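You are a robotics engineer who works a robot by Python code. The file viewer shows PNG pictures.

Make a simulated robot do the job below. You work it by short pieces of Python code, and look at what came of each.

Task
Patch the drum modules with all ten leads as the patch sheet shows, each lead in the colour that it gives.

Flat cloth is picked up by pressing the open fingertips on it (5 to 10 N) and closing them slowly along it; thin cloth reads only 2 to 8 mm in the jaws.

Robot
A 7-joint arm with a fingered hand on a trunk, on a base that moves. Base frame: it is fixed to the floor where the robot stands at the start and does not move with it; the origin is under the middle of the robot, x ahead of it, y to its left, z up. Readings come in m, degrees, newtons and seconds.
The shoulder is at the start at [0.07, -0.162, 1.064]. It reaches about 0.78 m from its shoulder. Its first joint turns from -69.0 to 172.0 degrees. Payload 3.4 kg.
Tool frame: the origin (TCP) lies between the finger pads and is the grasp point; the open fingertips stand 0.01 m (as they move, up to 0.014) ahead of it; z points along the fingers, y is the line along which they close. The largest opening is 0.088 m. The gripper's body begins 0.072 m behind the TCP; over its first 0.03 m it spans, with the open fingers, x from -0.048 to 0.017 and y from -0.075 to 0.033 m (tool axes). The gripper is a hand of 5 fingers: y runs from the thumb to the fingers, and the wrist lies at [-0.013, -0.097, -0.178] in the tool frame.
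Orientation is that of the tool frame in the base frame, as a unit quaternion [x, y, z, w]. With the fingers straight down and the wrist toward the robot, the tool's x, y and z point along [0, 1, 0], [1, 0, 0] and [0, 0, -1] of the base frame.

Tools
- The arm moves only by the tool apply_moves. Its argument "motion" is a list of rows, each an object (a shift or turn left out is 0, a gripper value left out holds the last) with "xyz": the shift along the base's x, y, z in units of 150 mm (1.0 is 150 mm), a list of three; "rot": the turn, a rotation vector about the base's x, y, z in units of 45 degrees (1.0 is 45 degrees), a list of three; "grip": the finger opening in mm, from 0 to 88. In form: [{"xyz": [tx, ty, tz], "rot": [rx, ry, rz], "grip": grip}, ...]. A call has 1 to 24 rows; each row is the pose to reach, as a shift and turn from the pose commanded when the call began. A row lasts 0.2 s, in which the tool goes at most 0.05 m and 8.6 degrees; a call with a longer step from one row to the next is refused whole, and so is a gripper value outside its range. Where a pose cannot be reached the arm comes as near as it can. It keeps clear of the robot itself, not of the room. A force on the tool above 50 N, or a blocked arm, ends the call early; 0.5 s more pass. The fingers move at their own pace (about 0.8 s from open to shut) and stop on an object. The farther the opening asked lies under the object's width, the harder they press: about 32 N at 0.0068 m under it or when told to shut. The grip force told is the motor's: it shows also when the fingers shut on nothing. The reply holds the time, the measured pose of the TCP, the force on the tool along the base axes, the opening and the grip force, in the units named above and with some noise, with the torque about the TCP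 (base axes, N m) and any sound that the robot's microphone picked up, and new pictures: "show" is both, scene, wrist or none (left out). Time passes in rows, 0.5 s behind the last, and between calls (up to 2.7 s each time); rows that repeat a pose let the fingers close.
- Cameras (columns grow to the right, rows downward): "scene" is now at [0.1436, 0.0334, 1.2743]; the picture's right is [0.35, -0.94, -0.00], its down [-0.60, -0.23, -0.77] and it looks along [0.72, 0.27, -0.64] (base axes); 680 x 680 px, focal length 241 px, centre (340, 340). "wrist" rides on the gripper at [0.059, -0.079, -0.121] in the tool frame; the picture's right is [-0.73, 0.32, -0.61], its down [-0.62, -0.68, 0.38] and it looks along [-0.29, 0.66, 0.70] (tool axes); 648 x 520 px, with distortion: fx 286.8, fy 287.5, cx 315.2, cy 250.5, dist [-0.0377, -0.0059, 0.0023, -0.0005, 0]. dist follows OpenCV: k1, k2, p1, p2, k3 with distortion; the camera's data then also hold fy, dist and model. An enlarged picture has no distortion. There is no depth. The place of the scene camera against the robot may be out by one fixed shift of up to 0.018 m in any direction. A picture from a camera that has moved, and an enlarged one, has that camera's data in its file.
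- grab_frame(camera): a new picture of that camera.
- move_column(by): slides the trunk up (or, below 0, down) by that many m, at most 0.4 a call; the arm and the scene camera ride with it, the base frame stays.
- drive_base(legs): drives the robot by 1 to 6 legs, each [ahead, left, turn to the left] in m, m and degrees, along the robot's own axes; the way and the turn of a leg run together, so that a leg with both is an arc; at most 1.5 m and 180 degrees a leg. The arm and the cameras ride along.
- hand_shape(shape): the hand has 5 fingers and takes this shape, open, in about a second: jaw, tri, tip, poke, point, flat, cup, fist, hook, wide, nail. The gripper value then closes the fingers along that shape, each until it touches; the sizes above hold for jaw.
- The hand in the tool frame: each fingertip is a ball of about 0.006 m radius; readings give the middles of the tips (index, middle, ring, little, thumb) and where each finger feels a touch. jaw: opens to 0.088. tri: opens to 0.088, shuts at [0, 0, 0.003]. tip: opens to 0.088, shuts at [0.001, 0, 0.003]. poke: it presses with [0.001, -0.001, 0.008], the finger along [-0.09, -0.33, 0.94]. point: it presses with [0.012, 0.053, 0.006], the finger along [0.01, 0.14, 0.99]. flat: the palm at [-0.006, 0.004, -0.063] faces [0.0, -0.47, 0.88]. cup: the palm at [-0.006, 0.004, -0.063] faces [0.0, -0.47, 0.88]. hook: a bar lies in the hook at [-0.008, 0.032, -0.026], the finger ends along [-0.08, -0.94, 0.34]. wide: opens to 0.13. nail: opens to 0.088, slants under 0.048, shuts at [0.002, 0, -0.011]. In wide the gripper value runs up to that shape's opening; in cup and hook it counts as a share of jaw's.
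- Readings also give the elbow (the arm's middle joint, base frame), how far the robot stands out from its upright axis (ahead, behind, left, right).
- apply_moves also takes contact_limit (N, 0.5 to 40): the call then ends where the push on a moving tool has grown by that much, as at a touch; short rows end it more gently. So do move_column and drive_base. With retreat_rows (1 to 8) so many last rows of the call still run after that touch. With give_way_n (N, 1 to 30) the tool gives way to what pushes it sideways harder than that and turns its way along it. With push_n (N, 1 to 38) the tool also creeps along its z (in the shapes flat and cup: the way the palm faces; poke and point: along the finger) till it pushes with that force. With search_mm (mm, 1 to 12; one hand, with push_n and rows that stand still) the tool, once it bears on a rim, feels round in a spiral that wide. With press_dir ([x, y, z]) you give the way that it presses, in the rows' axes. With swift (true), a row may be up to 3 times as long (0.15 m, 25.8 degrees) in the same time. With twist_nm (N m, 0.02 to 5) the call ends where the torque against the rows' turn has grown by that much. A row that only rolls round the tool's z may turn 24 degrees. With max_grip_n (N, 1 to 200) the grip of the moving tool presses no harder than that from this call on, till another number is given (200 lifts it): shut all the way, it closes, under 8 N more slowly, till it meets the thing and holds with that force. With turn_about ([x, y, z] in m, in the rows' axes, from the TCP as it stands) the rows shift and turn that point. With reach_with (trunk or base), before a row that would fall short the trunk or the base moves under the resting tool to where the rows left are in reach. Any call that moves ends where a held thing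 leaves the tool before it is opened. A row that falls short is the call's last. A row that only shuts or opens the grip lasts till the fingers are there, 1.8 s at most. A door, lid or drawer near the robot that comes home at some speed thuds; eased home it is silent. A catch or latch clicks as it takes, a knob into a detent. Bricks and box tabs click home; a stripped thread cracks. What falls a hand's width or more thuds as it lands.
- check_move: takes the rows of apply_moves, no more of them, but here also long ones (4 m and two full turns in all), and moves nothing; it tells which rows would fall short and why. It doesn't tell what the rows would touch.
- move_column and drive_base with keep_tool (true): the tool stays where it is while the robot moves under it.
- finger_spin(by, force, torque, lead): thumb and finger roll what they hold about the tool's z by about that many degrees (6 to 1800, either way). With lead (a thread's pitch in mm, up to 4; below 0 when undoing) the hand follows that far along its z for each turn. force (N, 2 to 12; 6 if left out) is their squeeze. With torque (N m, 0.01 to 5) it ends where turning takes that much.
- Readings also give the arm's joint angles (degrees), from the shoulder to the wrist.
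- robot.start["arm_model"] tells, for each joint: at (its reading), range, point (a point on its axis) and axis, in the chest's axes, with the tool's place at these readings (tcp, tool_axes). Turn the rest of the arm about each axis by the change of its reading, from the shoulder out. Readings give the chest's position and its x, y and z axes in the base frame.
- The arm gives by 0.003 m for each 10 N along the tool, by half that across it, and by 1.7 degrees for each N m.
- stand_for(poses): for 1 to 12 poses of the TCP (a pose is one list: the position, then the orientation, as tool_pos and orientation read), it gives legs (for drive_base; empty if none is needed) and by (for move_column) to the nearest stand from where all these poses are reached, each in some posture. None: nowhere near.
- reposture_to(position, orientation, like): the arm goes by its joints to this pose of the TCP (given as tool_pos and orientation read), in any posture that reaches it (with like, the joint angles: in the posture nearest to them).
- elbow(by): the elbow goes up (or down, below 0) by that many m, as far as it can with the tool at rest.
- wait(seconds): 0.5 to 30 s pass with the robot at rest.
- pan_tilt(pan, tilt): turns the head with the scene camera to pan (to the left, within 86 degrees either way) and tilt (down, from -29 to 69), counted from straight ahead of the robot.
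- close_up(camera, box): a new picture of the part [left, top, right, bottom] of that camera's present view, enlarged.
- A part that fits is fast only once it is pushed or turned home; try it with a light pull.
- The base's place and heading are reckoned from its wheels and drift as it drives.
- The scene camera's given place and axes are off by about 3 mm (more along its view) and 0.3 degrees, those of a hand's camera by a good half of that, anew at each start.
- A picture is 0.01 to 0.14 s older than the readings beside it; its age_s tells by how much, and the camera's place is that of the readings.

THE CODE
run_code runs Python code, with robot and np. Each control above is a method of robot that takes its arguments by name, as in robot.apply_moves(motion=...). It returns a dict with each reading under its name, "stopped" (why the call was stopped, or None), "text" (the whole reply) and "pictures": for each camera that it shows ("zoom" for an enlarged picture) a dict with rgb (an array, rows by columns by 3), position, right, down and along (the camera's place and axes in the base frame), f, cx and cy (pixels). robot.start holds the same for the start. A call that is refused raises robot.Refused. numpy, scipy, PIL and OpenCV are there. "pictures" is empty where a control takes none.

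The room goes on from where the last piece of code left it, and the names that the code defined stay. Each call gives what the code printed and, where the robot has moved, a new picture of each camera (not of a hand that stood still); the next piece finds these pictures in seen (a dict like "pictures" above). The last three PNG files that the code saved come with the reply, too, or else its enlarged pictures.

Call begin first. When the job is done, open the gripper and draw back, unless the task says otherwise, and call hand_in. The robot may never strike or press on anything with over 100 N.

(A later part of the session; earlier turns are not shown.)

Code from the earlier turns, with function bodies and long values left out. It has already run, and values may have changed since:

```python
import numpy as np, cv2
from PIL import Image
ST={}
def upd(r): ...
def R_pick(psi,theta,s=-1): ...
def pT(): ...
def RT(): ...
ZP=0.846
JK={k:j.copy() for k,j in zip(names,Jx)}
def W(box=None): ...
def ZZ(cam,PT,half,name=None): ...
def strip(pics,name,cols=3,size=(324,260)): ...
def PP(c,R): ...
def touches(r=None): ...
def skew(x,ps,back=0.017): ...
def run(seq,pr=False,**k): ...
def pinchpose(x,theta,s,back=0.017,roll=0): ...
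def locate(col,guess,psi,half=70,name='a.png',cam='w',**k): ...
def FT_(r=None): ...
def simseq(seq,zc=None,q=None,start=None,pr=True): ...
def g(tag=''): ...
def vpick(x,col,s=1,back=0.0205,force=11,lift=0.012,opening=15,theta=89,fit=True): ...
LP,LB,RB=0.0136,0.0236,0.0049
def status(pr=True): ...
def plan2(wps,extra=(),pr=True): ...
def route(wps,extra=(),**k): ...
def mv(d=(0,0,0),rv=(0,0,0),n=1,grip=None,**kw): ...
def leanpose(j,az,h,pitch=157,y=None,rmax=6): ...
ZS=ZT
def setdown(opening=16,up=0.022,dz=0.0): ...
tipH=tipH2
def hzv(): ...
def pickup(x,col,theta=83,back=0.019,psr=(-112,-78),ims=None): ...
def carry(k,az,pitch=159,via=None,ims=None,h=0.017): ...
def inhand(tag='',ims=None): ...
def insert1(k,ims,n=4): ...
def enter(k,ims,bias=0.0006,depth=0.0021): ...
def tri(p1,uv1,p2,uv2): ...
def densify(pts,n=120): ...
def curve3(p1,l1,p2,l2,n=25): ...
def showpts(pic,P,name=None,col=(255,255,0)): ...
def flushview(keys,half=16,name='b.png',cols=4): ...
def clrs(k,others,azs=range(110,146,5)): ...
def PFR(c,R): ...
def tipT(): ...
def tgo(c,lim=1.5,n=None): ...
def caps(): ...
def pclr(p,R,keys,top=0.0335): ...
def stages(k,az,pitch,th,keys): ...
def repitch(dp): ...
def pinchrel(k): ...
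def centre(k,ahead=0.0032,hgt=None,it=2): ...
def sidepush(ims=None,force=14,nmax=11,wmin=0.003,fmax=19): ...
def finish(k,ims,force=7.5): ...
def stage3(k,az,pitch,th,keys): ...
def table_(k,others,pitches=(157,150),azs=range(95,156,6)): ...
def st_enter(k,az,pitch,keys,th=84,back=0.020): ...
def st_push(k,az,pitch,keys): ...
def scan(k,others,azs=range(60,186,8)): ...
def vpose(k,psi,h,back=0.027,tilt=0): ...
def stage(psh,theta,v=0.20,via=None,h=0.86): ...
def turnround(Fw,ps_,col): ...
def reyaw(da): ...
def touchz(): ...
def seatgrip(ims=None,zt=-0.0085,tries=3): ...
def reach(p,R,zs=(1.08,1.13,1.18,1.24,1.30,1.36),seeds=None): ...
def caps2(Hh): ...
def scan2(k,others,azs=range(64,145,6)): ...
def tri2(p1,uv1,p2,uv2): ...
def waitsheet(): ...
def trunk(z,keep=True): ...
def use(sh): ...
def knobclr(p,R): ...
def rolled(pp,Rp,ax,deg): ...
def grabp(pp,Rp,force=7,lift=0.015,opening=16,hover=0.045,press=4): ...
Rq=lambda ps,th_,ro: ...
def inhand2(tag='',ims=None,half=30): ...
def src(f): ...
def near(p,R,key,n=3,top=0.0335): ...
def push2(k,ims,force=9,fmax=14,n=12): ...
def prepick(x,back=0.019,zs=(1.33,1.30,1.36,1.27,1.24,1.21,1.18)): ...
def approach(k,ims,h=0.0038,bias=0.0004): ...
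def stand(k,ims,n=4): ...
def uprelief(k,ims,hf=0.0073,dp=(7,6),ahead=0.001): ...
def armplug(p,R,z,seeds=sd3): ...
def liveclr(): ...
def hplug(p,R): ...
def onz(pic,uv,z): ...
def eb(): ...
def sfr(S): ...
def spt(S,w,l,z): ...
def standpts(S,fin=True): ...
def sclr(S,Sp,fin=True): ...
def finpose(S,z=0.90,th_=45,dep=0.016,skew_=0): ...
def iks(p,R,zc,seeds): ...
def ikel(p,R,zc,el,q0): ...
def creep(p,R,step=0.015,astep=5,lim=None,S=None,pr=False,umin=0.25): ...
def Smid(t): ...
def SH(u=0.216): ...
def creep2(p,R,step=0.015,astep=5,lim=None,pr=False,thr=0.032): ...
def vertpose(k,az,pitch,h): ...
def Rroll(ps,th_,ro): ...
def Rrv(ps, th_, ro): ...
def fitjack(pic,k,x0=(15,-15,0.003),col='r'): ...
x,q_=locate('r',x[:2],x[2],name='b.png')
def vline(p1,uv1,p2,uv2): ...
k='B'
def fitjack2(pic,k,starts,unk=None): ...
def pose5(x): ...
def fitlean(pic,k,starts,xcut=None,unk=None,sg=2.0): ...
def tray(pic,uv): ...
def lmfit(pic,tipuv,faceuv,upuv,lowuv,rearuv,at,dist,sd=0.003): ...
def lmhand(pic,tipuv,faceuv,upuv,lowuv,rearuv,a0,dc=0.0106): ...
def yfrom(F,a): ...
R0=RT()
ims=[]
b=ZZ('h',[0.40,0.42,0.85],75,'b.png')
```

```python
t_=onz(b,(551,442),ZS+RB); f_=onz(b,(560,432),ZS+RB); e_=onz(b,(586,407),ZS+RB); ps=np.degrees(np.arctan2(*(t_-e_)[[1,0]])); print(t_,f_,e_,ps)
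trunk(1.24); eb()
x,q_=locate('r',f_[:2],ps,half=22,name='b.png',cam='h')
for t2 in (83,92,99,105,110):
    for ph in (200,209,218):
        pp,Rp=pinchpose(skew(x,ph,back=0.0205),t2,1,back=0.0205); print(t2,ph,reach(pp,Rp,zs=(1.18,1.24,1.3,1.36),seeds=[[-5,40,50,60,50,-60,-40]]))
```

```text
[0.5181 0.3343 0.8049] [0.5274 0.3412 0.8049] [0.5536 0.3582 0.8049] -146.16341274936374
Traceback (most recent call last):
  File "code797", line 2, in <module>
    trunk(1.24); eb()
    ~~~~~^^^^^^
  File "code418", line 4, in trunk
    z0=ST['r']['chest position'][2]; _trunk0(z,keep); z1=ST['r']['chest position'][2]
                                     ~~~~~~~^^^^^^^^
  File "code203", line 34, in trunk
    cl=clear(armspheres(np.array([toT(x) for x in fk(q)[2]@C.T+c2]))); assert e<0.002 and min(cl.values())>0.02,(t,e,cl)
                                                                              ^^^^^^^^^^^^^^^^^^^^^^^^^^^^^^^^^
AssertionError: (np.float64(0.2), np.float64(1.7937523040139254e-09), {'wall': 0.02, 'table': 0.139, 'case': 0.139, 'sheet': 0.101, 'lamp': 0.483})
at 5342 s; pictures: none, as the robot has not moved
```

```python
r=upd(robot.move_column(by=0.11)); eb(); status()
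print(simseq([(pT()+[0,0,-0.06],RT())]))
creep2(pT()+[0,0,-0.06],RT()); eb(); status()
```

```text
elbow [0.526 0.106 1.1  ] [ -25.   61.   52.   80.  113.  -79. -123.] 1.228 None []
TCP [0.334 0.408 1.041] zc 1.23 J [ -25.   61.   52.   80.  113.  -79. -123.] arm {'wall': 0.018} hand {}
[0.334 0.408 0.981] [ -19.   56.   45.   75.  110.  -78. -131.] err 0.0000 arm {'wall': 0.02} hand {}
True
[e] [e] elbow [0.517 0.101 1.073] [ -20.   56.   46.   76.  110.  -78. -131.] 1.229 None []
elbow [0.517 0.101 1.073] [ -20.   56.   46.   76.  110.  -78. -131.] 1.229 None []
TCP [0.336 0.407 0.979] zc 1.23 J [ -20.   56.   46.   76.  110.  -78. -131.] arm {'wall': 0.029} hand {}
at 5349 s; pictures: scene, wrist
```

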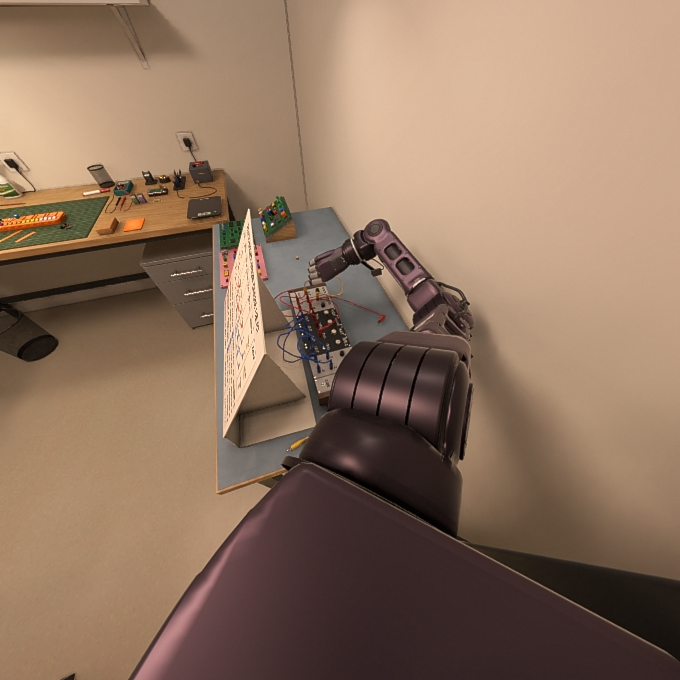

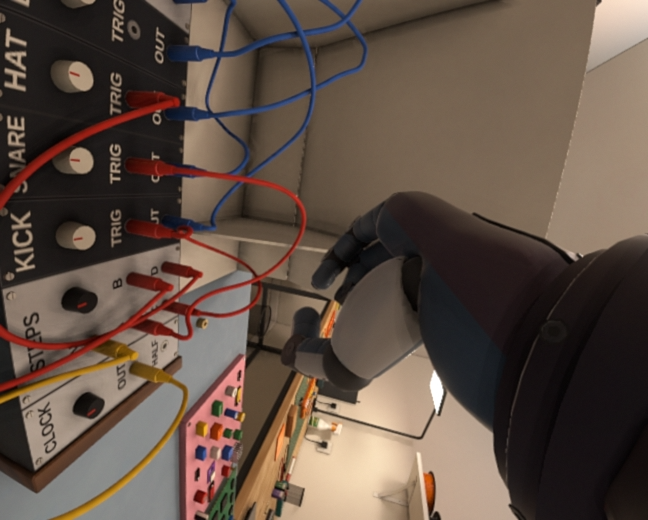

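```python
x,q_=locate('r',f_[:2],ps,half=22,name='b.png',cam='h')
for t2 in (83,92,99,105,110):
    for ph in (195,205,214):
        pp,Rp=pinchpose(skew(x,ph,back=0.0205),t2,1,back=0.0205); print(t2,ph,reach(pp,Rp,zs=(1.18,1.24,1.3,1.36),seeds=[[-5,40,50,60,50,-60,-40]]))
```

```text
plug [   0.5272    0.3399 -146.9225] fit 0.92 235
83 195 [(1.18, -0.021, 72, -69), (1.24, -0.021, 59, -61), (1.3, -0.021, 38, -53)]
83 205 [(1.18, -0.033, 65, -72), (1.24, -0.033, 51, -65), (1.3, -0.033, 21, -57)]
83 214 [(1.18, -0.033, 58, -76), (1.24, -0.033, 42, -69)]
92 195 [(1.18, 0.004, 80, -66), (1.24, 0.004, 68, -57), (1.3, 0.004, 52, -47)]
92 205 [(1.18, -0.011, 74, -68), (1.24, -0.011, 63, -59), (1.3, -0.011, 44, -51)]
92 214 [(1.18, -0.024, 69, -70), (1.24, -0.024, 56, -63), (1.3, -0.024, 34, -55)]
99 195 [(1.18, 0.024, 85, -63), (1.24, 0.024, 74, -53), (1.3, 0.024, 58, -43), (1.36, 0.024, 31, -32)]
99 205 [(1.18, 0.007, 81, -64), (1.24, 0.007, 69, -55), (1.3, 0.007, 53, -46)]
99 214 [(1.18, -0.007, 76, -65), (1.24, -0.007, 64, -58), (1.3, -0.007, 47, -50)]
105 195 [(1.18, 0.035, 88, -61), (1.24, 0.041, 78, -51), (1.3, 0.041, 63, -40), (1.36, 0.041, 39, -27)]
105 205 [(1.18, 0.021, 85, -60), (1.24, 0.023, 74, -51), (1.3, 0.023, 59, -41), (1.36, 0.023, 31, -32)]
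105 214 [(1.18, 0.008, 81, -61), (1.24, 0.008, 70, -53), (1.3, 0.008, 54, -45), (1.36, 0.008, 13, -37)]
110 195 [(1.18, 0.044, 91, -59), (1.24, 0.052, 80, -49), (1.3, 0.054, 66, -38), (1.36, 0.054, 43, -24)]
110 205 [(1.18, 0.03, 88, -57), (1.24, 0.036, 77, -48), (1.3, 0.036, 62, -38), (1.36, 0.036, 38, -27)]
110 214 [(1.18, 0.017, 85, -57), (1.24, 0.019, 74, -49), (1.3, 0.019, 58, -40), (1.36, 0.019, 30, -33)]
at 5349 s; pictures: b.png
```

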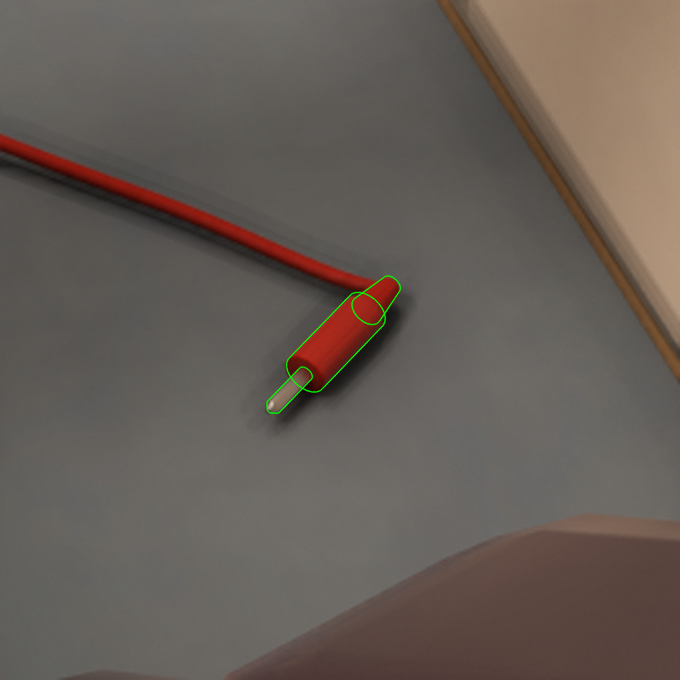

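```python
xs=skew(x,205,back=0.0165); pp,Rp=pinchpose(xs,108,1,back=0.0165)
wps=[PP([0.37,0.42,0.97],R_pick(-82,130,1)),PP([0.43,0.41,0.95],R_pick(238,116,1)),PP([0.50,0.37,0.90],R_pick(207,110,1)),(pp+[0,0,0.03],Rp)]
s=plan2(wps,extra=[(pp,Rp)]); simseq(s)
```

```text
plan2 [('z', 1.3), '.', '.', '.', '.'] margin 0.034 t 4.3
z 1.3 [ -14.   52.   37.   65.  109.  -76. -143.] err 0.0000 {'wall': 0.033}
[0.368 0.428 0.963] [ -11.   42.   47.   76.   80.  -69. -113.] err 0.0000 arm {'wall': 0.04} hand {}
[0.433 0.416 0.941] [ -2.  30.  61.  85.  43. -74. -76.] err 0.0000 arm {} hand {}
[0.505 0.373 0.89 ] [ -2.  21.  71.  86.  26. -67. -57.] err 0.0000 arm {} hand {}
[0.546 0.352 0.826] [ -5.  22.  75.  71.  34. -57. -66.] err 0.0000 arm {'wall': 0.034} hand {'wall': 0.022, 'table': 0.029}
at 5349 s; pictures: none, as the robot has not moved
```

```python
run(s[:3],contact_limit=4); eb()
route(wps[2:],extra=[(pp,Rp)],contact_limit=4); eb()
x,q_=locate('r',x[:2],x[2],name='b.png')
```

```text
TCP [0.433 0.415 0.942] zc 1.3 J [-13.  35.  54.  86.  52. -65. -67.] arm {} hand {}
elbow [0.469 0.047 1.06 ] [-13.  35.  54.  86.  52. -65. -67.] 1.299 None []
plan2 ['.', '.'] margin 0.034 t 3.3
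TCP [0.547 0.35  0.826] zc 1.3 J [ -4.  21.  77.  72.  33. -58. -68.] arm {'wall': 0.035} hand {}
elbow [0.413 0.017 1.02 ] [ -4.  21.  77.  72.  33. -58. -68.] 1.299 None []
plug [   0.5295    0.3428 -147.4745] fit 0.95 200
at 5372 s; pictures: scene, wrist, b.png
```

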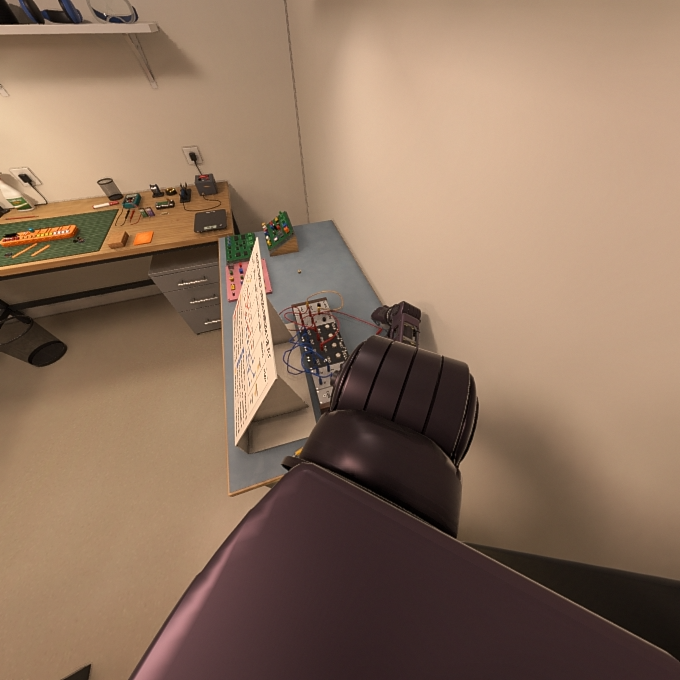

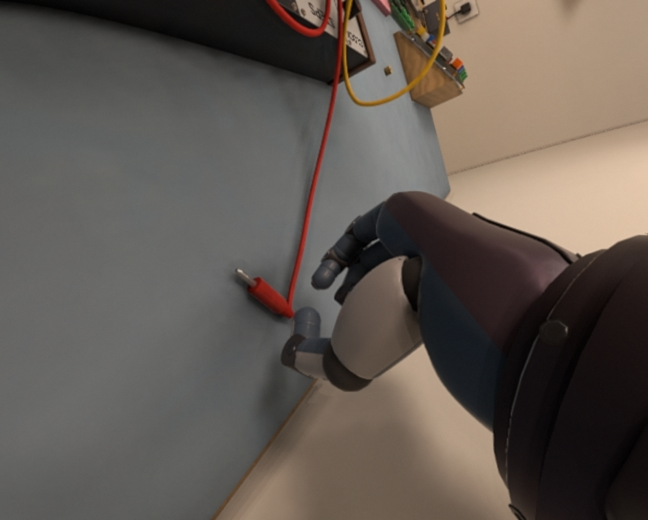

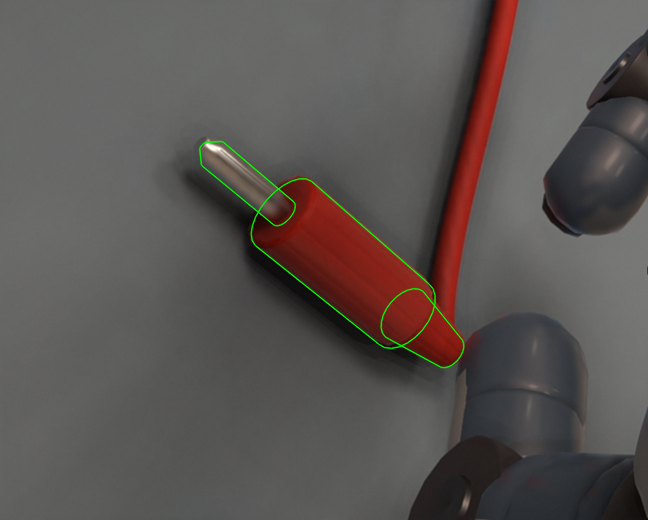

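```python
xs=skew(x,206,back=0.016)
vpick(xs,'r',back=0.016,force=6,theta=108,fit=False); g(''); eb()
ST['y']=np.array([-108,-6,0.016,-0.002,-0.001]); ims=[]; inhand('',ims); strip(ims,'a.png')
```

```text
TCP [0.548 0.355 0.82 ] zc 1.3 J [ -4.  23.  77.  68.  35. -57. -70.] arm {'wall': 0.029} hand {'wall': 0.018}
down: err mm [-1.2 -0.8  0.8] F [0.2, 0.5, 3.1]
lift w 5.2 N 3.4 Fz -1.0 tips [ 3.4  8.1 -9.5] [  1.2 -10.2 -11.5] t [ 1.7  3.6 -9.1] [ 1.9 -5.7 -9.5]
 w 5.2 N 3.4 Fz -1.0 tips [ 3.4  8.1 -9.5] [  1.2 -10.2 -11.5] t [ 1.7  3.6 -9.1] [ 1.9 -5.7 -9.5]
elbow [0.418 0.021 1.024] [ -5.  22.  76.  66.  36. -54. -72.] 1.299 None []
 hand [-106.1   -5.    16.2   -3.4   -0.6] q 184 grip 0.0052 3.4
at 5381 s; pictures: scene, wrist, pick.png, a.png
```

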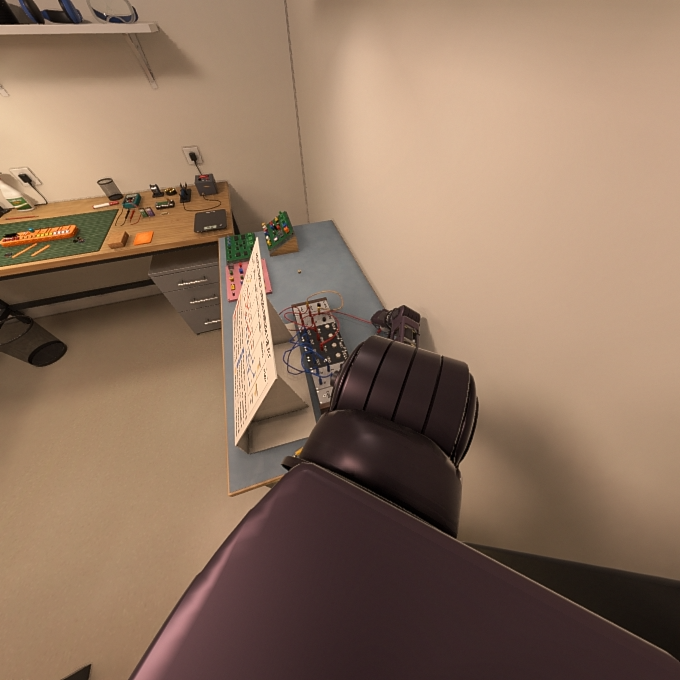

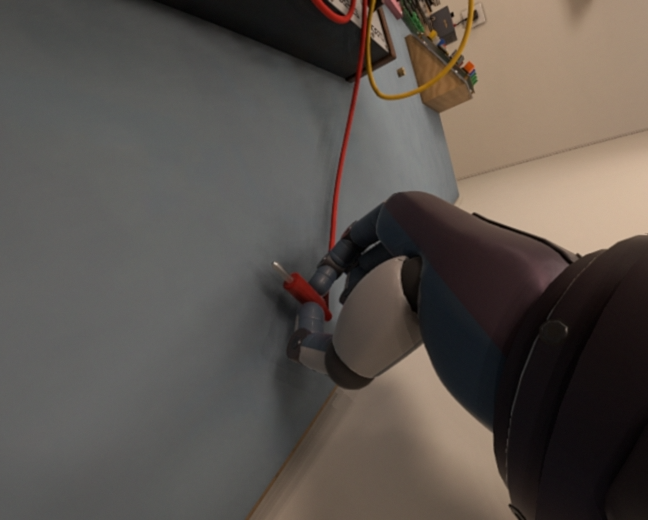

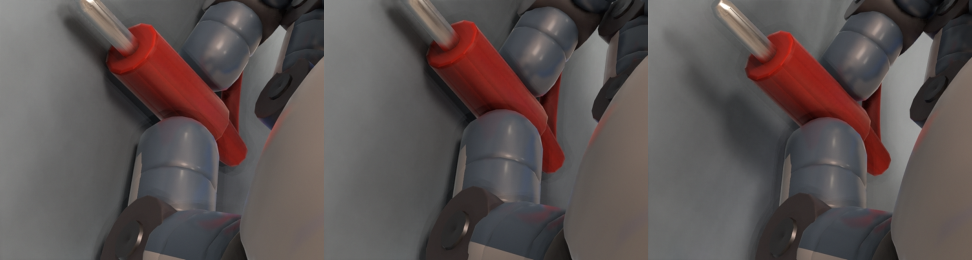

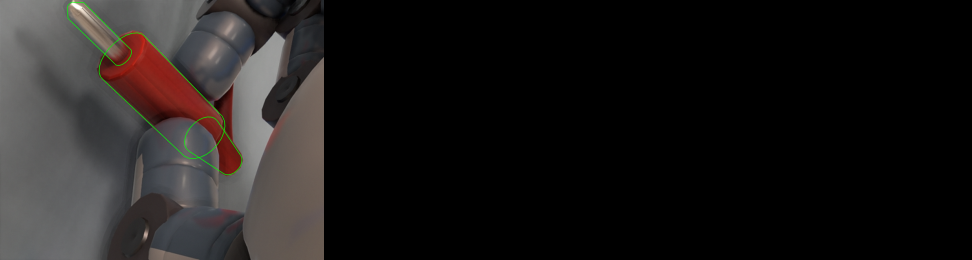

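```python
wps=[PP([0.52,0.345,0.87],R_pick(212,106,1)),PP([0.48,0.30,0.89],R_pick(236,106,1)),PP([0.462,0.28,0.83],R_pick(250,106,1))]
pz=PP([0.462,0.28,0.806],R_pick(250,106,1))
s=plan2(wps,extra=[pz]); simseq(s+[pz])
for ph in (240,247,255):
    print(ph,reach(*PP([0.462,0.28,0.806],R_pick(ph,83,1)),zs=(1.24,1.28,1.32,1.36),seeds=[[-5,40,50,60,50,-60,-40]]))
```

```text
plan2 ['.', '.', '.'] margin 0.035 t 3.4
[0.524 0.348 0.86 ] [ -6.  22.  75.  79.  37. -67. -67.] err 0.0000 arm {'wall': 0.035} hand {'wall': 0.022}
[0.482 0.304 0.88 ] [-14.  19.  73.  89.  52. -80. -81.] err 0.0000 arm {'wall': 0.038} hand {'wall': 0.026}
[0.463 0.285 0.82 ] [ -15.   19.   68.   78.   59.  -78. -100.] err 0.0000 arm {'wall': 0.04} hand {'wall': 0.027, 'table': 0.023, 'case': 0.018}
[0.463 0.285 0.796] [ -13.   19.   68.   72.   59.  -74. -105.] err 0.0000 arm {'wall': 0.04} hand {'wall': 0.028, 'table': -0.001, 'case': 0.017}
240 [(1.24, 0.019, 70, -80), (1.28, 0.019, 60, -76), (1.32, 0.019, 46, -72)]
247 [(1.24, 0.018, 66, -80), (1.28, 0.018, 55, -79), (1.32, 0.018, 39, -75)]
255 [(1.24, 0.015, 61, -80), (1.28, 0.018, 50, -80), (1.32, 0.018, 31, -78)]
at 5381 s; pictures: none, as the robot has not moved
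```

```python
trunk(1.33)
wps=[PP([0.52,0.345,0.87],R_pick(212,106,1)),PP([0.48,0.30,0.885],R_pick(234,106,1)),PP([0.457,0.28,0.83],R_pick(249,106,1))]
pz=PP([0.457,0.28,0.806],R_pick(249,106,1))
route(wps[:2],extra=[wps[2],pz],contact_limit=3); g(''); eb()
route(wps[2:],extra=[pz],contact_limit=3); g(''); eb()
b=ZZ('h',[0.39,0.36,0.85],60,'b.png')
```

```text
plan2 ['.', '.'] margin 0.035 t 2.2
TCP [0.483 0.306 0.875] zc 1.33 J [ -9.  17.  76.  83.  48. -78. -88.] arm {'wall': 0.041} hand {}
 w 5.6 N 2.8 Fz 0.7 tips [ 3.4  8.1 -9.5] [  2.7  -9.9 -12. ] t [ 3.1  3.9 -8.6] [ 2.6 -6.1 -9.8]
elbow [ 0.417 -0.013  1.046] [ -9.  17.  76.  83.  48. -78. -88.] 1.33 None []
plan2 ['.'] margin 0.043 t 0.3
TCP [0.458 0.287 0.82 ] zc 1.33 J [ -16.   20.   63.   72.   62.  -69. -102.] arm {'wall': 0.046} hand {'case': 0.013}
 w 5.6 N 3.4 Fz 0.3 tips [ 3.4  8.1 -9.5] [  2.7  -9.9 -12. ] t [ 3.1  3.7 -9.2] [  3.1  -5.8 -10.1]
elbow [ 0.442 -0.026  1.056] [ -16.   20.   63.   72.   62.  -69. -102.] 1.33 None []
at 5394 s; pictures: scene, wrist, b.png
```

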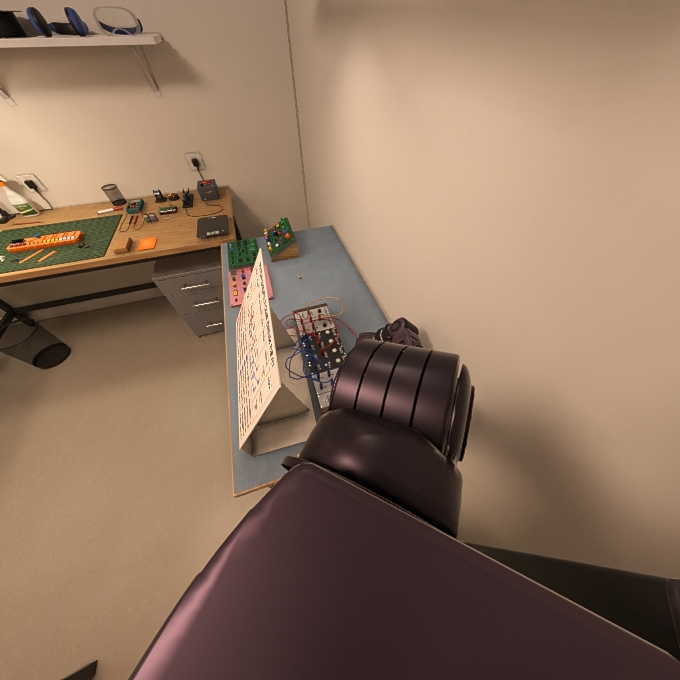

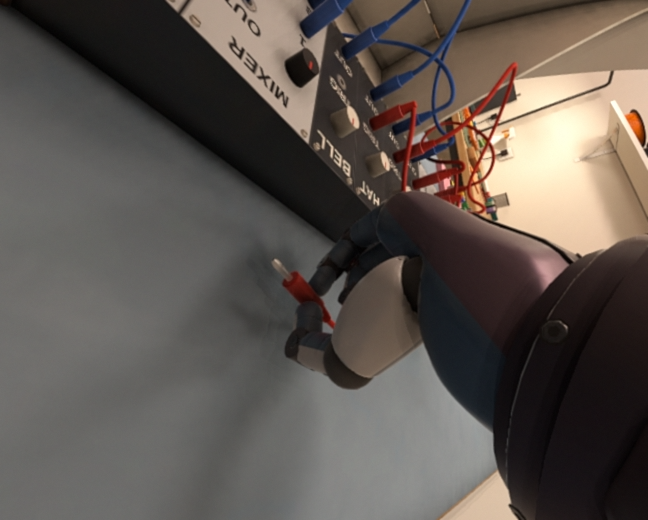

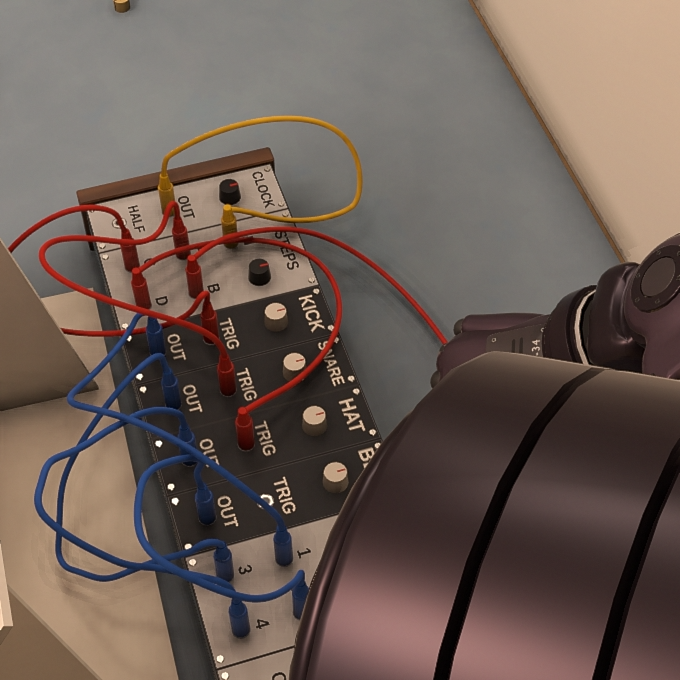

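```python
ims=[]; inhand('',ims)
uv,ps=setdown(opening=16,up=0.016); print(uv,ps); eb()
x,q_=locate('r',uv,ps,name='b.png')
xs=skew(x,x[2]-2,back=0.0195); pp,Rp=pinchpose(xs,84,1,back=0.0195); s=plan2([(pp+[0,0,0.025],Rp)],extra=[(pp,Rp)]); simseq(s+[(pp,Rp)])
```

```text
hand [-105.3   -1.5   16.6   -4.1   -0.6] q 157 grip 0.0056 3.4
plan2 ['.'] margin 0.046 t 0.4
TCP [0.458 0.285 0.825] zc 1.33 J [ -18.   20.   61.   73.   64.  -68. -101.] arm {'wall': 0.046} hand {'case': 0.015}
[0.4507 0.2666] -109.6399731585676
elbow [ 0.451 -0.027  1.059] [ -18.   20.   61.   73.   64.  -68. -101.] 1.33 None []
plug [   0.4529    0.2631 -108.2023] fit 0.91 219
plan2 ['.'] margin 0.021 t 4.4
[0.459 0.283 0.82 ] [-11.  36.  54.  47.  68. -81. -96.] err 0.0000 arm {'wall': 0.021} hand {'wall': 0.009, 'table': 0.024, 'case': 0.016}
[0.459 0.283 0.795] [  -7.   38.   53.   35.   68.  -77. -103.] err 0.0000 arm {'wall': 0.021} hand {'wall': 0.009, 'table': -0.001, 'case': 0.017}
at 5399 s; pictures: scene, wrist, b.png
```

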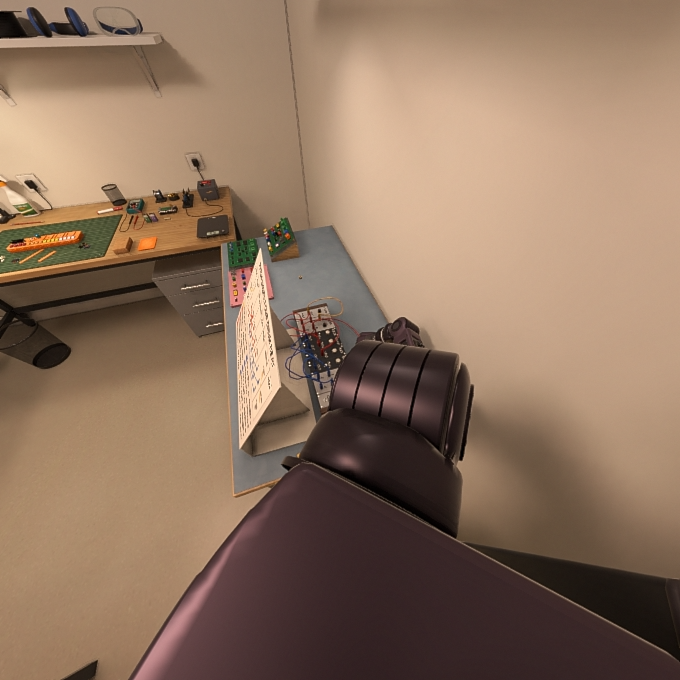

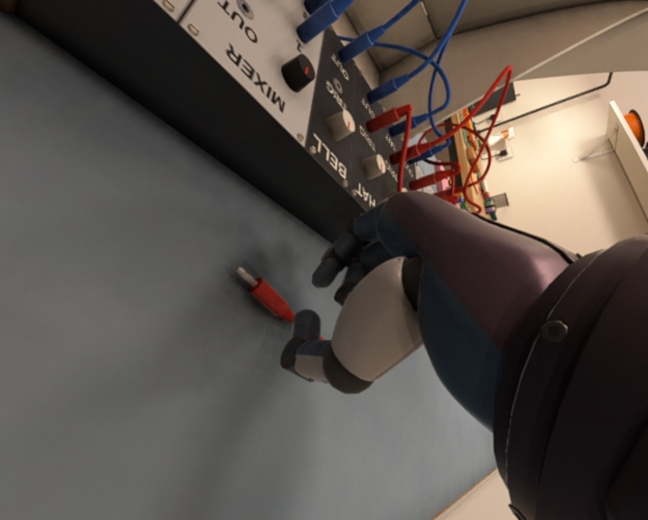

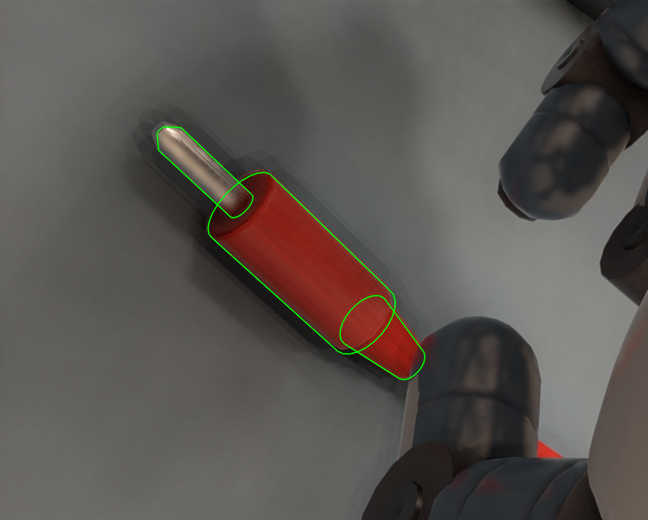

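```python
xs=skew(x,-114,back=0.0195); pp,Rp=pinchpose(xs,84,1,back=0.0195)
route([(pp+[0,0,0.025],Rp)],extra=[(pp,Rp)],contact_limit=3); eb()
x,q_=locate('r',x[:2],x[2],name='b.png'); xs=skew(x,-114,back=0.0195)
vpick(xs,'r',back=0.0195,force=6,theta=84); status(); eb()
```

```text
plan2 ['.'] margin 0.022 t 1.0
TCP [0.458 0.283 0.82 ] zc 1.33 J [-12.  34.  56.  51.  68. -80. -91.] arm {'wall': 0.021} hand {'wall': 0.01, 'case': 0.019}
elbow [0.465 0.043 1.088] [-12.  34.  56.  51.  68. -80. -91.] 1.33 None []
plug [   0.4518    0.2634 -107.7755] fit 0.49 211
TCP [0.458 0.282 0.818] zc 1.33 J [-12.  34.  56.  51.  68. -80. -92.] arm {'wall': 0.023} hand {'wall': 0.01, 'case': 0.019}
down: err mm [ 0.4  0.7 -0.8] F [-0.6, 0.0, 6.3]
lift w 5.8 N 5.9 Fz 0.8 tips [  2.7   6.5 -10.9] [  1.7 -10.9 -12. ] t [  2.8   4.3 -11.5] [  2.6  -5.1 -11.5]
in hand [-85.4  -5.6  20.4  -1.8  -1.2] off [-0.1  0.5  2.3] 173
TCP [0.46  0.282 0.807] zc 1.33 J [-16.  38.  44.  45.  81. -72. -94.] arm {'wall': 0.022} hand {'wall': 0.009, 'table': 0.012}
elbow [0.474 0.051 1.101] [-16.  38.  44.  45.  81. -72. -94.] 1.331 None []
at 5411 s; pictures: scene, wrist, b.png, pick.png
```

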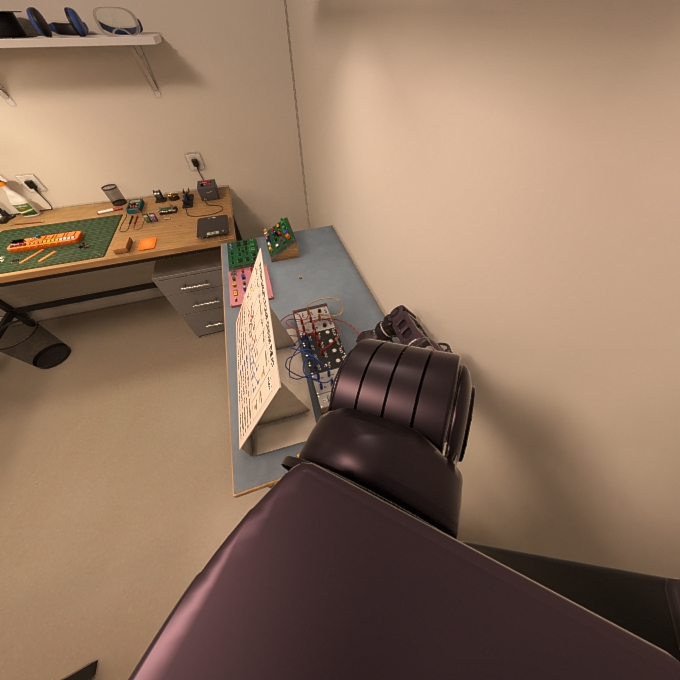

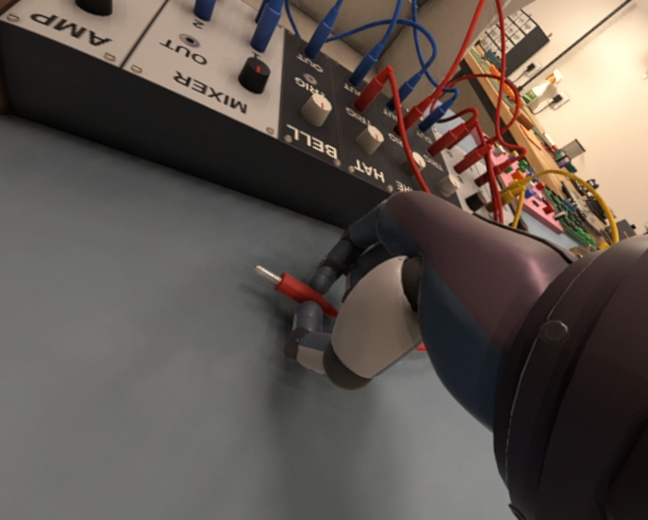

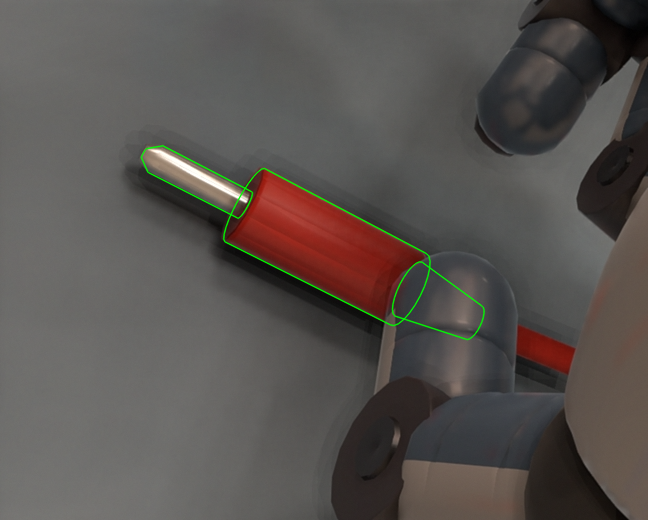

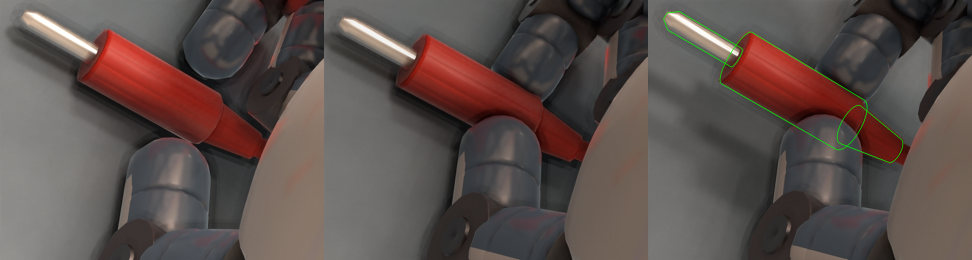

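```python
k='BT'; scan2(k,[],azs=range(106,145,6))
az=127
wps=[PP([0.452,0.285,0.86],R_pick(-112,100,1)),PP([0.43,0.29,0.905],R_pick(-95,120,1)),PP([0.39,0.28,0.925],R_pick(-70,142,1)),leanpose(JK[k],az,0.04,152)]
ex=[leanpose(JK[k],az,0.012,154),leanpose(JK[k],az,-0.004,154)]
s=plan2(wps,extra=ex); simseq(s+ex)
```

```text
BT []
  e20 157 106:3=-5 112:3=-4 118:3=0 124:3=2 130:1=2 136:1=-1 142:1=-5
  e28 157 106:3=1 112:3=2 118:3=4 124:3=7 130:1=6 136:1=3 142:1=0
  push150 106:3=-5 112:3=-4 118:3=-1 124:3=4 130:1=1 136:1=-1 142:1=-5
  push135 106:3=0 112:3=-1 118:3=1 124:3=3 130:1=6 136:1=2 142:1=-1
plan2 ['.', '.', '.', ('z', 1.26), '.'] margin 0.031 t 4.7
[0.453 0.289 0.85 ] [-15.  22.  64.  75.  60. -78. -93.] err 0.0000 arm {'wall': 0.031} hand {'wall': 0.018, 'table': 0.027, 'case': 0.018}
[0.43  0.297 0.896] [ -19.   17.   65.   89.   67.  -76. -111.] err 0.0000 arm {'wall': 0.051} hand {}
[0.386 0.289 0.92 ] [ -20.   16.   65.   88.   84.  -81. -146.] err 0.0000 arm {} hand {}
z 1.26 [ -25.   19.   66.  101.   88.  -81. -133.] err 0.0000 {'wall': 0.057}
[0.302 0.281 0.915] [ -22.   21.   54.   95.  101.  -81. -148.] err 0.0000 arm {} hand {}
[0.302 0.281 0.888] [ -21.   19.   53.   89.  101.  -81. -156.] err 0.0000 arm {} hand {}
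[0.302 0.281 0.872] [ -20.   19.   52.   85.  101.  -81. -159.] err 0.0000 arm {} hand {'case': 0.021}
at 5411 s; pictures: none, as the robot has not moved
```

```python
route(wps[:1],extra=wps[1:3],contact_limit=3); g('')
route(wps[1:2],extra=wps[2:4],contact_limit=3); g(''); eb()
route(wps[2:3],extra=wps[3:4],contact_limit=3); g(''); eb()
b=ZZ('h',[0.37,0.33,0.88],60,'b.png')
```

```text
plan2 ['.'] margin 0.031 t 2.4
TCP [0.452 0.287 0.85 ] zc 1.33 J [-19.  23.  60.  76.  64. -74. -91.] arm {'wall': 0.047} hand {}
 w 5.8 N 5.8 Fz 0.0 tips [  2.7   6.5 -10.9] [  1.8 -11.5 -11.9] t [  3.1   3.1 -11.2] [  2.4  -6.8 -11.1]
plan2 ['.'] margin 0.052 t 1.5
TCP [0.43  0.297 0.897] zc 1.33 J [ -18.   17.   66.   90.   65.  -78. -112.] arm {} hand {}
 w 6.0 N 5.6 Fz -1.0 tips [  2.7   6.5 -10.9] [  1.8 -11.5 -11.9] t [ 2.7  4.2 -9.6] [  3.   -6.4 -10.9]
elbow [ 0.439 -0.041  1.05 ] [ -18.   17.   66.   90.   65.  -78. -112.] 1.331 None []
plan2 ['.'] margin 0.06 t 0.7
TCP [0.387 0.291 0.921] zc 1.33 J [ -21.   16.   64.   88.   85.  -80. -146.] arm {} hand {}
 w 5.7 N 6.1 Fz -1.0 tips [  2.7   6.5 -10.9] [  3.5 -12.  -12.2] t [ 2.2  2.5 -9.9] [  3.   -5.8 -10.6]
elbow [ 0.449 -0.056  1.054] [ -21.   16.   64.   88.   85.  -80. -146.] 1.332 None []
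at 5425 s; pictures: scene, wrist, b.png
```

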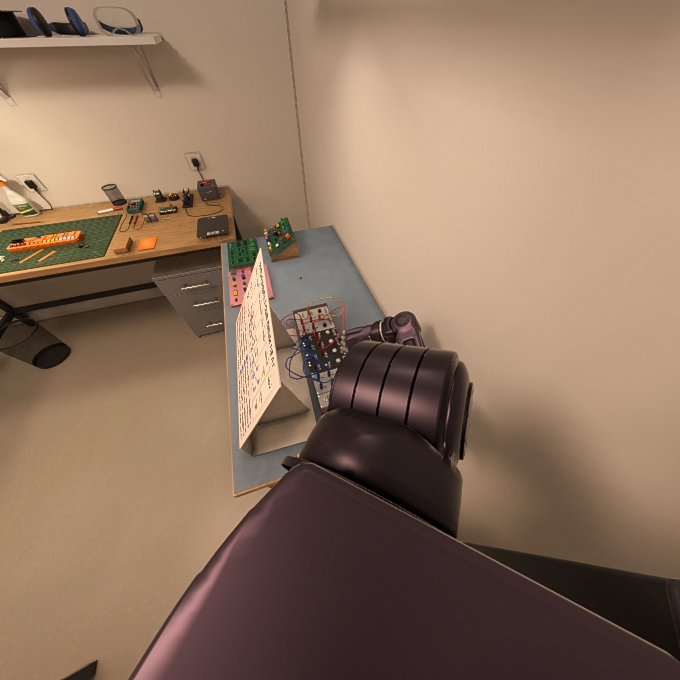

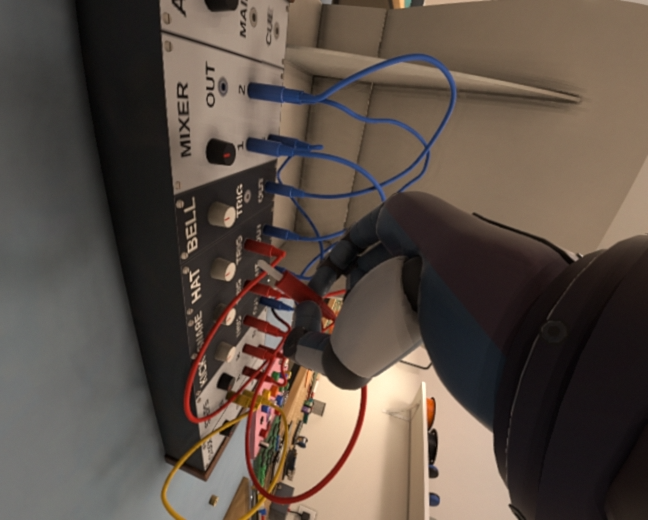

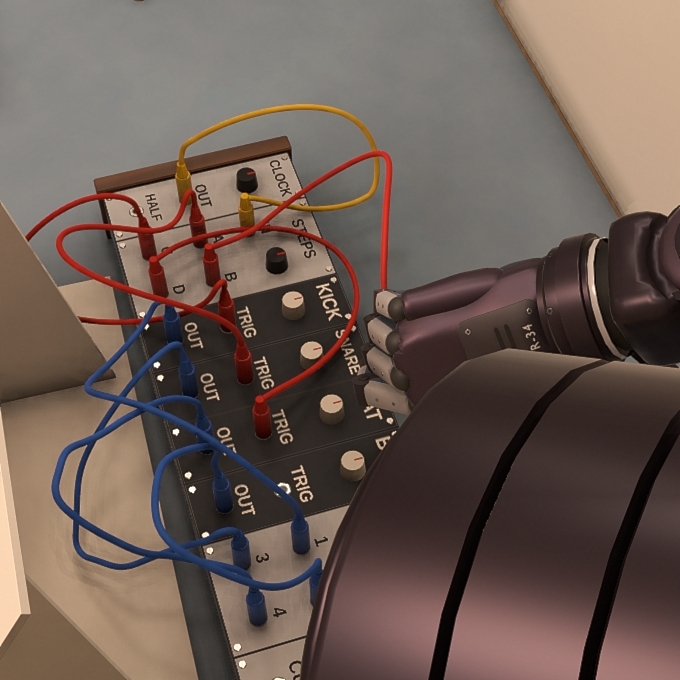

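```python
j=JK[k]
w1=leanpose([j[0]+0.05,j[1]+0.008],az-6,0.030,149); w2=leanpose([j[0]+0.022,j[1]+0.002],az,0.026,152); w3=leanpose(j,az,0.022,152)
route([w1],extra=[w2,w3]+ex,contact_limit=2.5); g(''); eb(); ims=[W([100,100,420,356])]
route([w2],extra=[w3]+ex,contact_limit=2.5,step=0.008); g(''); print(FT_().round(1)); ims.append(W([100,100,420,356]))
route([w3],extra=ex,contact_limit=2.5,step=0.008); g(''); print(FT_().round(1)); eb(); ims.append(W([100,100,420,356])); strip(ims,'a.png')
```

```text
plan2 [('z', 1.26), '.'] margin 0.057 t 0.5
TCP [0.352 0.291 0.904] zc 1.26 J [ -26.   23.   58.   90.  103.  -80. -148.] arm {} hand {}
 w 5.4 N 6.0 Fz -0.2 tips [  2.7   6.5 -10.9] [  3.1  -9.7 -12.6] t [ 3.1  3.1 -9. ] [  3.2  -6.5 -10.5]
elbow [ 0.485 -0.04   1.005] [ -26.   23.   58.   90.  103.  -80. -148.] 1.258 None []
plan2 ['.'] margin 0.067 t 0.4
TCP [0.323 0.282 0.902] zc 1.26 J [ -26.   24.   52.   90.  106.  -79. -153.] arm {} hand {}
 w 5.4 N 5.7 Fz 0.4 tips [  2.7   6.5 -10.9] [  3.1  -9.7 -12.6] t [ 3.3  2.9 -8.9] [  2.7  -5.6 -10.8]
[-0.3 -1.   0.4]
plan2 ['.'] margin 0.068 t 0.4
TCP [0.301 0.281 0.897] zc 1.26 J [ -24.   22.   51.   91.  103.  -79. -151.] arm {} hand {}
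 w 5.4 N 6.4 Fz 0.7 tips [  2.7   6.5 -10.9] [  3.1  -9.7 -12.6] t [ 3.6  1.9 -8.7] [  2.8  -6.4 -11. ]
[-0.1  0.1  0.7]
elbow [ 0.471 -0.038  0.997] [ -24.   22.   51.   91.  103.  -79. -151.] 1.258 None []
at 5436 s; pictures: scene, wrist, a.png
```

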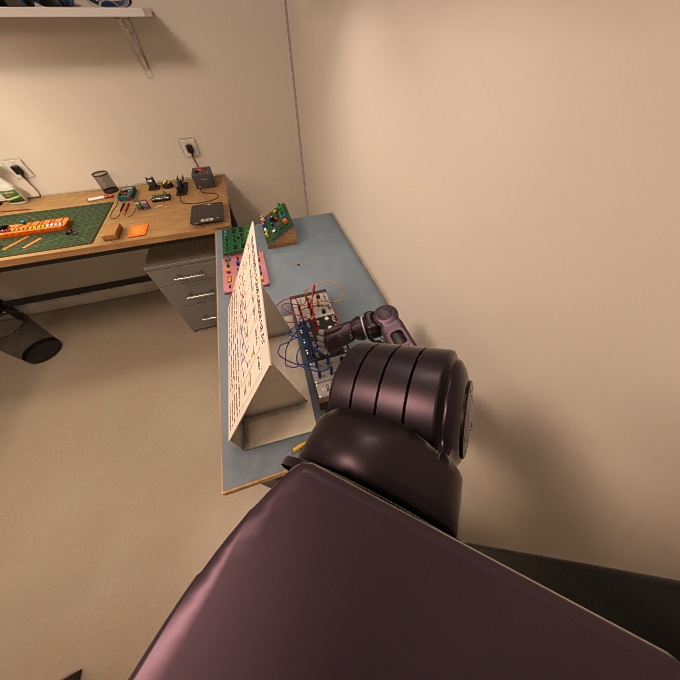

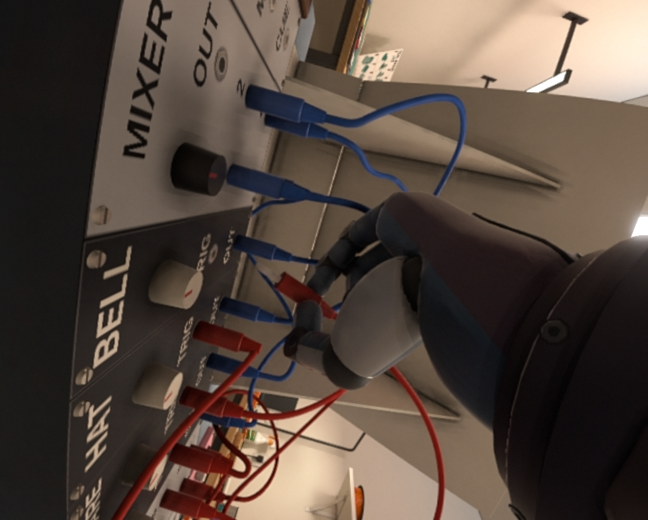

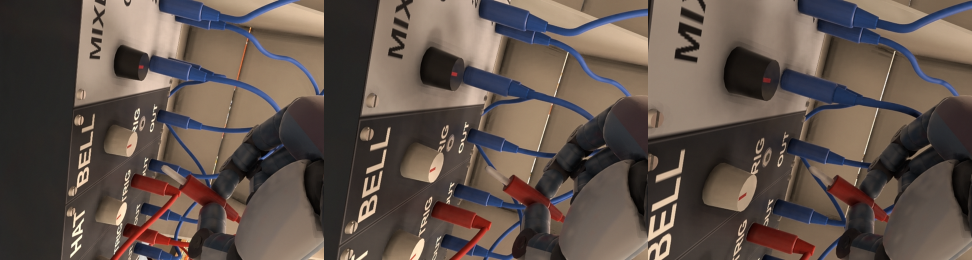

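```python
ims=[]; ST.pop('reg',None); inhand2('BT',ims)
route([leanpose(j,az,0.012,154)],extra=ex[1:],contact_limit=2.5,step=0.006); g(''); print(FT_().round(1),touches())
inhand2('BT',ims); e,dv,side,ax=tipH(k); ims.append(W([170,170,390,346])); strip(ims,'a.png'); eb()
```

```text
BT hand [-84.3  -1.1  20.9  -2.5  -1.6] q 197 grip 0.0054 6.4
   refined [-84.5  -1.4  20.9  -2.3  -1.6] 338
plan2 ['.'] margin 0.079 t 0.2
TCP [0.302 0.28  0.889] zc 1.26 J [ -22.   18.   54.   93.   98.  -80. -156.] arm {} hand {}
 w 5.4 N 5.8 Fz 0.4 tips [  2.7   6.5 -10.9] [  3.1  -9.7 -12.6] t [ 2.8  2.6 -8.6] [  4.   -5.4 -11.4]
[ 0.1 -0.3  0.4] touch: [[0.0028, 0.0026, -0.0086], -, -, -, [0.004, -0.0054, -0.0114]]
BT hand [-84.2  -1.   20.9  -2.4  -1.7] q 209 grip 0.0054 5.8
   refined [-84.2  -1.2  20.9  -2.3  -1.6] 365
tip [ 0.6 -0.4 11.4] depth -0.7 side 0.2 n 3 reg [ 2.   0.2 -1.6] axis [ 11.7 -15.9] camz 39
elbow [ 0.454 -0.046  0.988] [ -22.   18.   54.   93.   98.  -80. -156.] 1.259 None []
at 5437 s; pictures: scene, wrist, a.png
```

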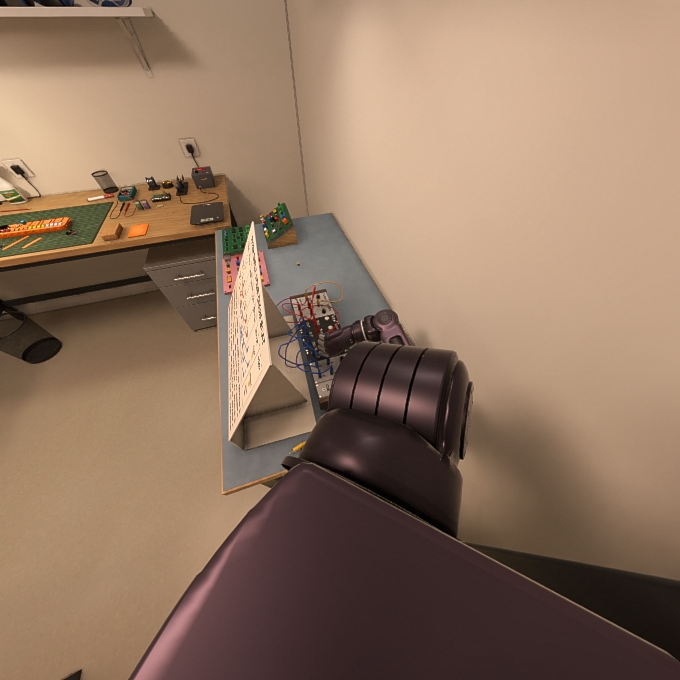

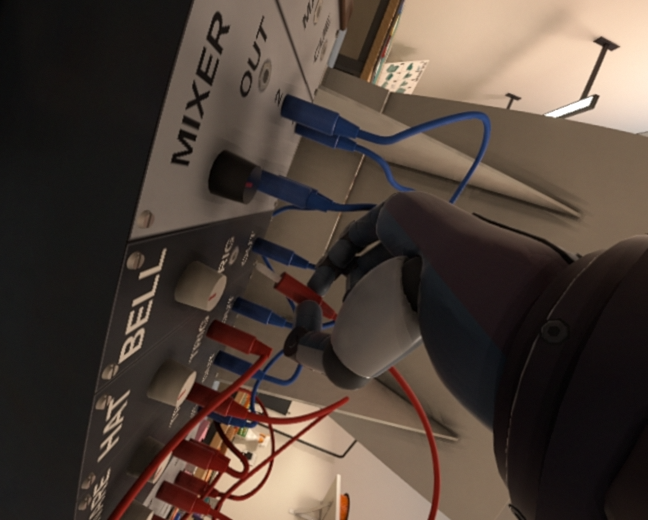

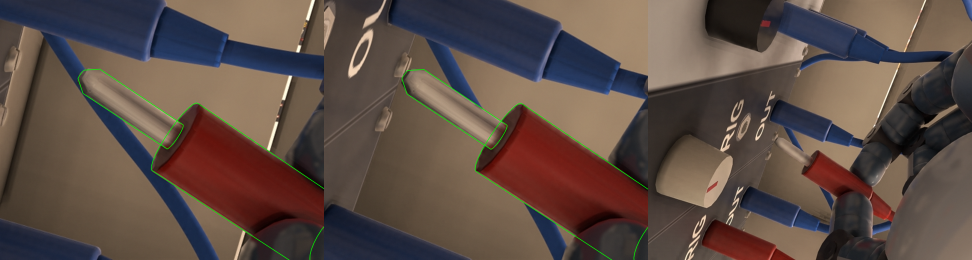

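```python
ims=[]; e,dv,side,ax=approach(k,ims,h=0.004); g(''); print(touches())
ims.append(ZZ('w',[*JK[k],ZP+0.004],18)); strip(ims,'a.png'); Image.fromarray(ims[-1]['rgb']).save('b.png')
```

```text
tip [ 0.6 -0.4 11.4] depth -0.7 side 0.2 n 3 reg [ 2.   0.2 -1.6] axis [ 11.7 -15.9] camz 39
[0.1 0.1 1.2] None
 hand [-84.   -1.2  21.   -2.2  -1.7] q 207 grip 0.0054 6.4
   refined [-84.   -1.3  20.9  -2.3  -1.5] 354
tip [-0.3  0.9  4.2] depth 0.6 side -0.7 n 3 reg [ 2.3  0.7 -0.6] axis [ 11.6 -15.7] camz 32
 w 5.4 N 6.4 Fz 1.2 tips [  2.7   6.5 -10.9] [  3.1  -9.7 -12.6] t [ 3.1  2.9 -9.4] [  3.1  -6.3 -10.6]
touch: [[0.0031, 0.0029, -0.0094], -, -, -, [0.0031, -0.0063, -0.0106]]
at 5438 s; pictures: scene, wrist, a.png, b.png
```

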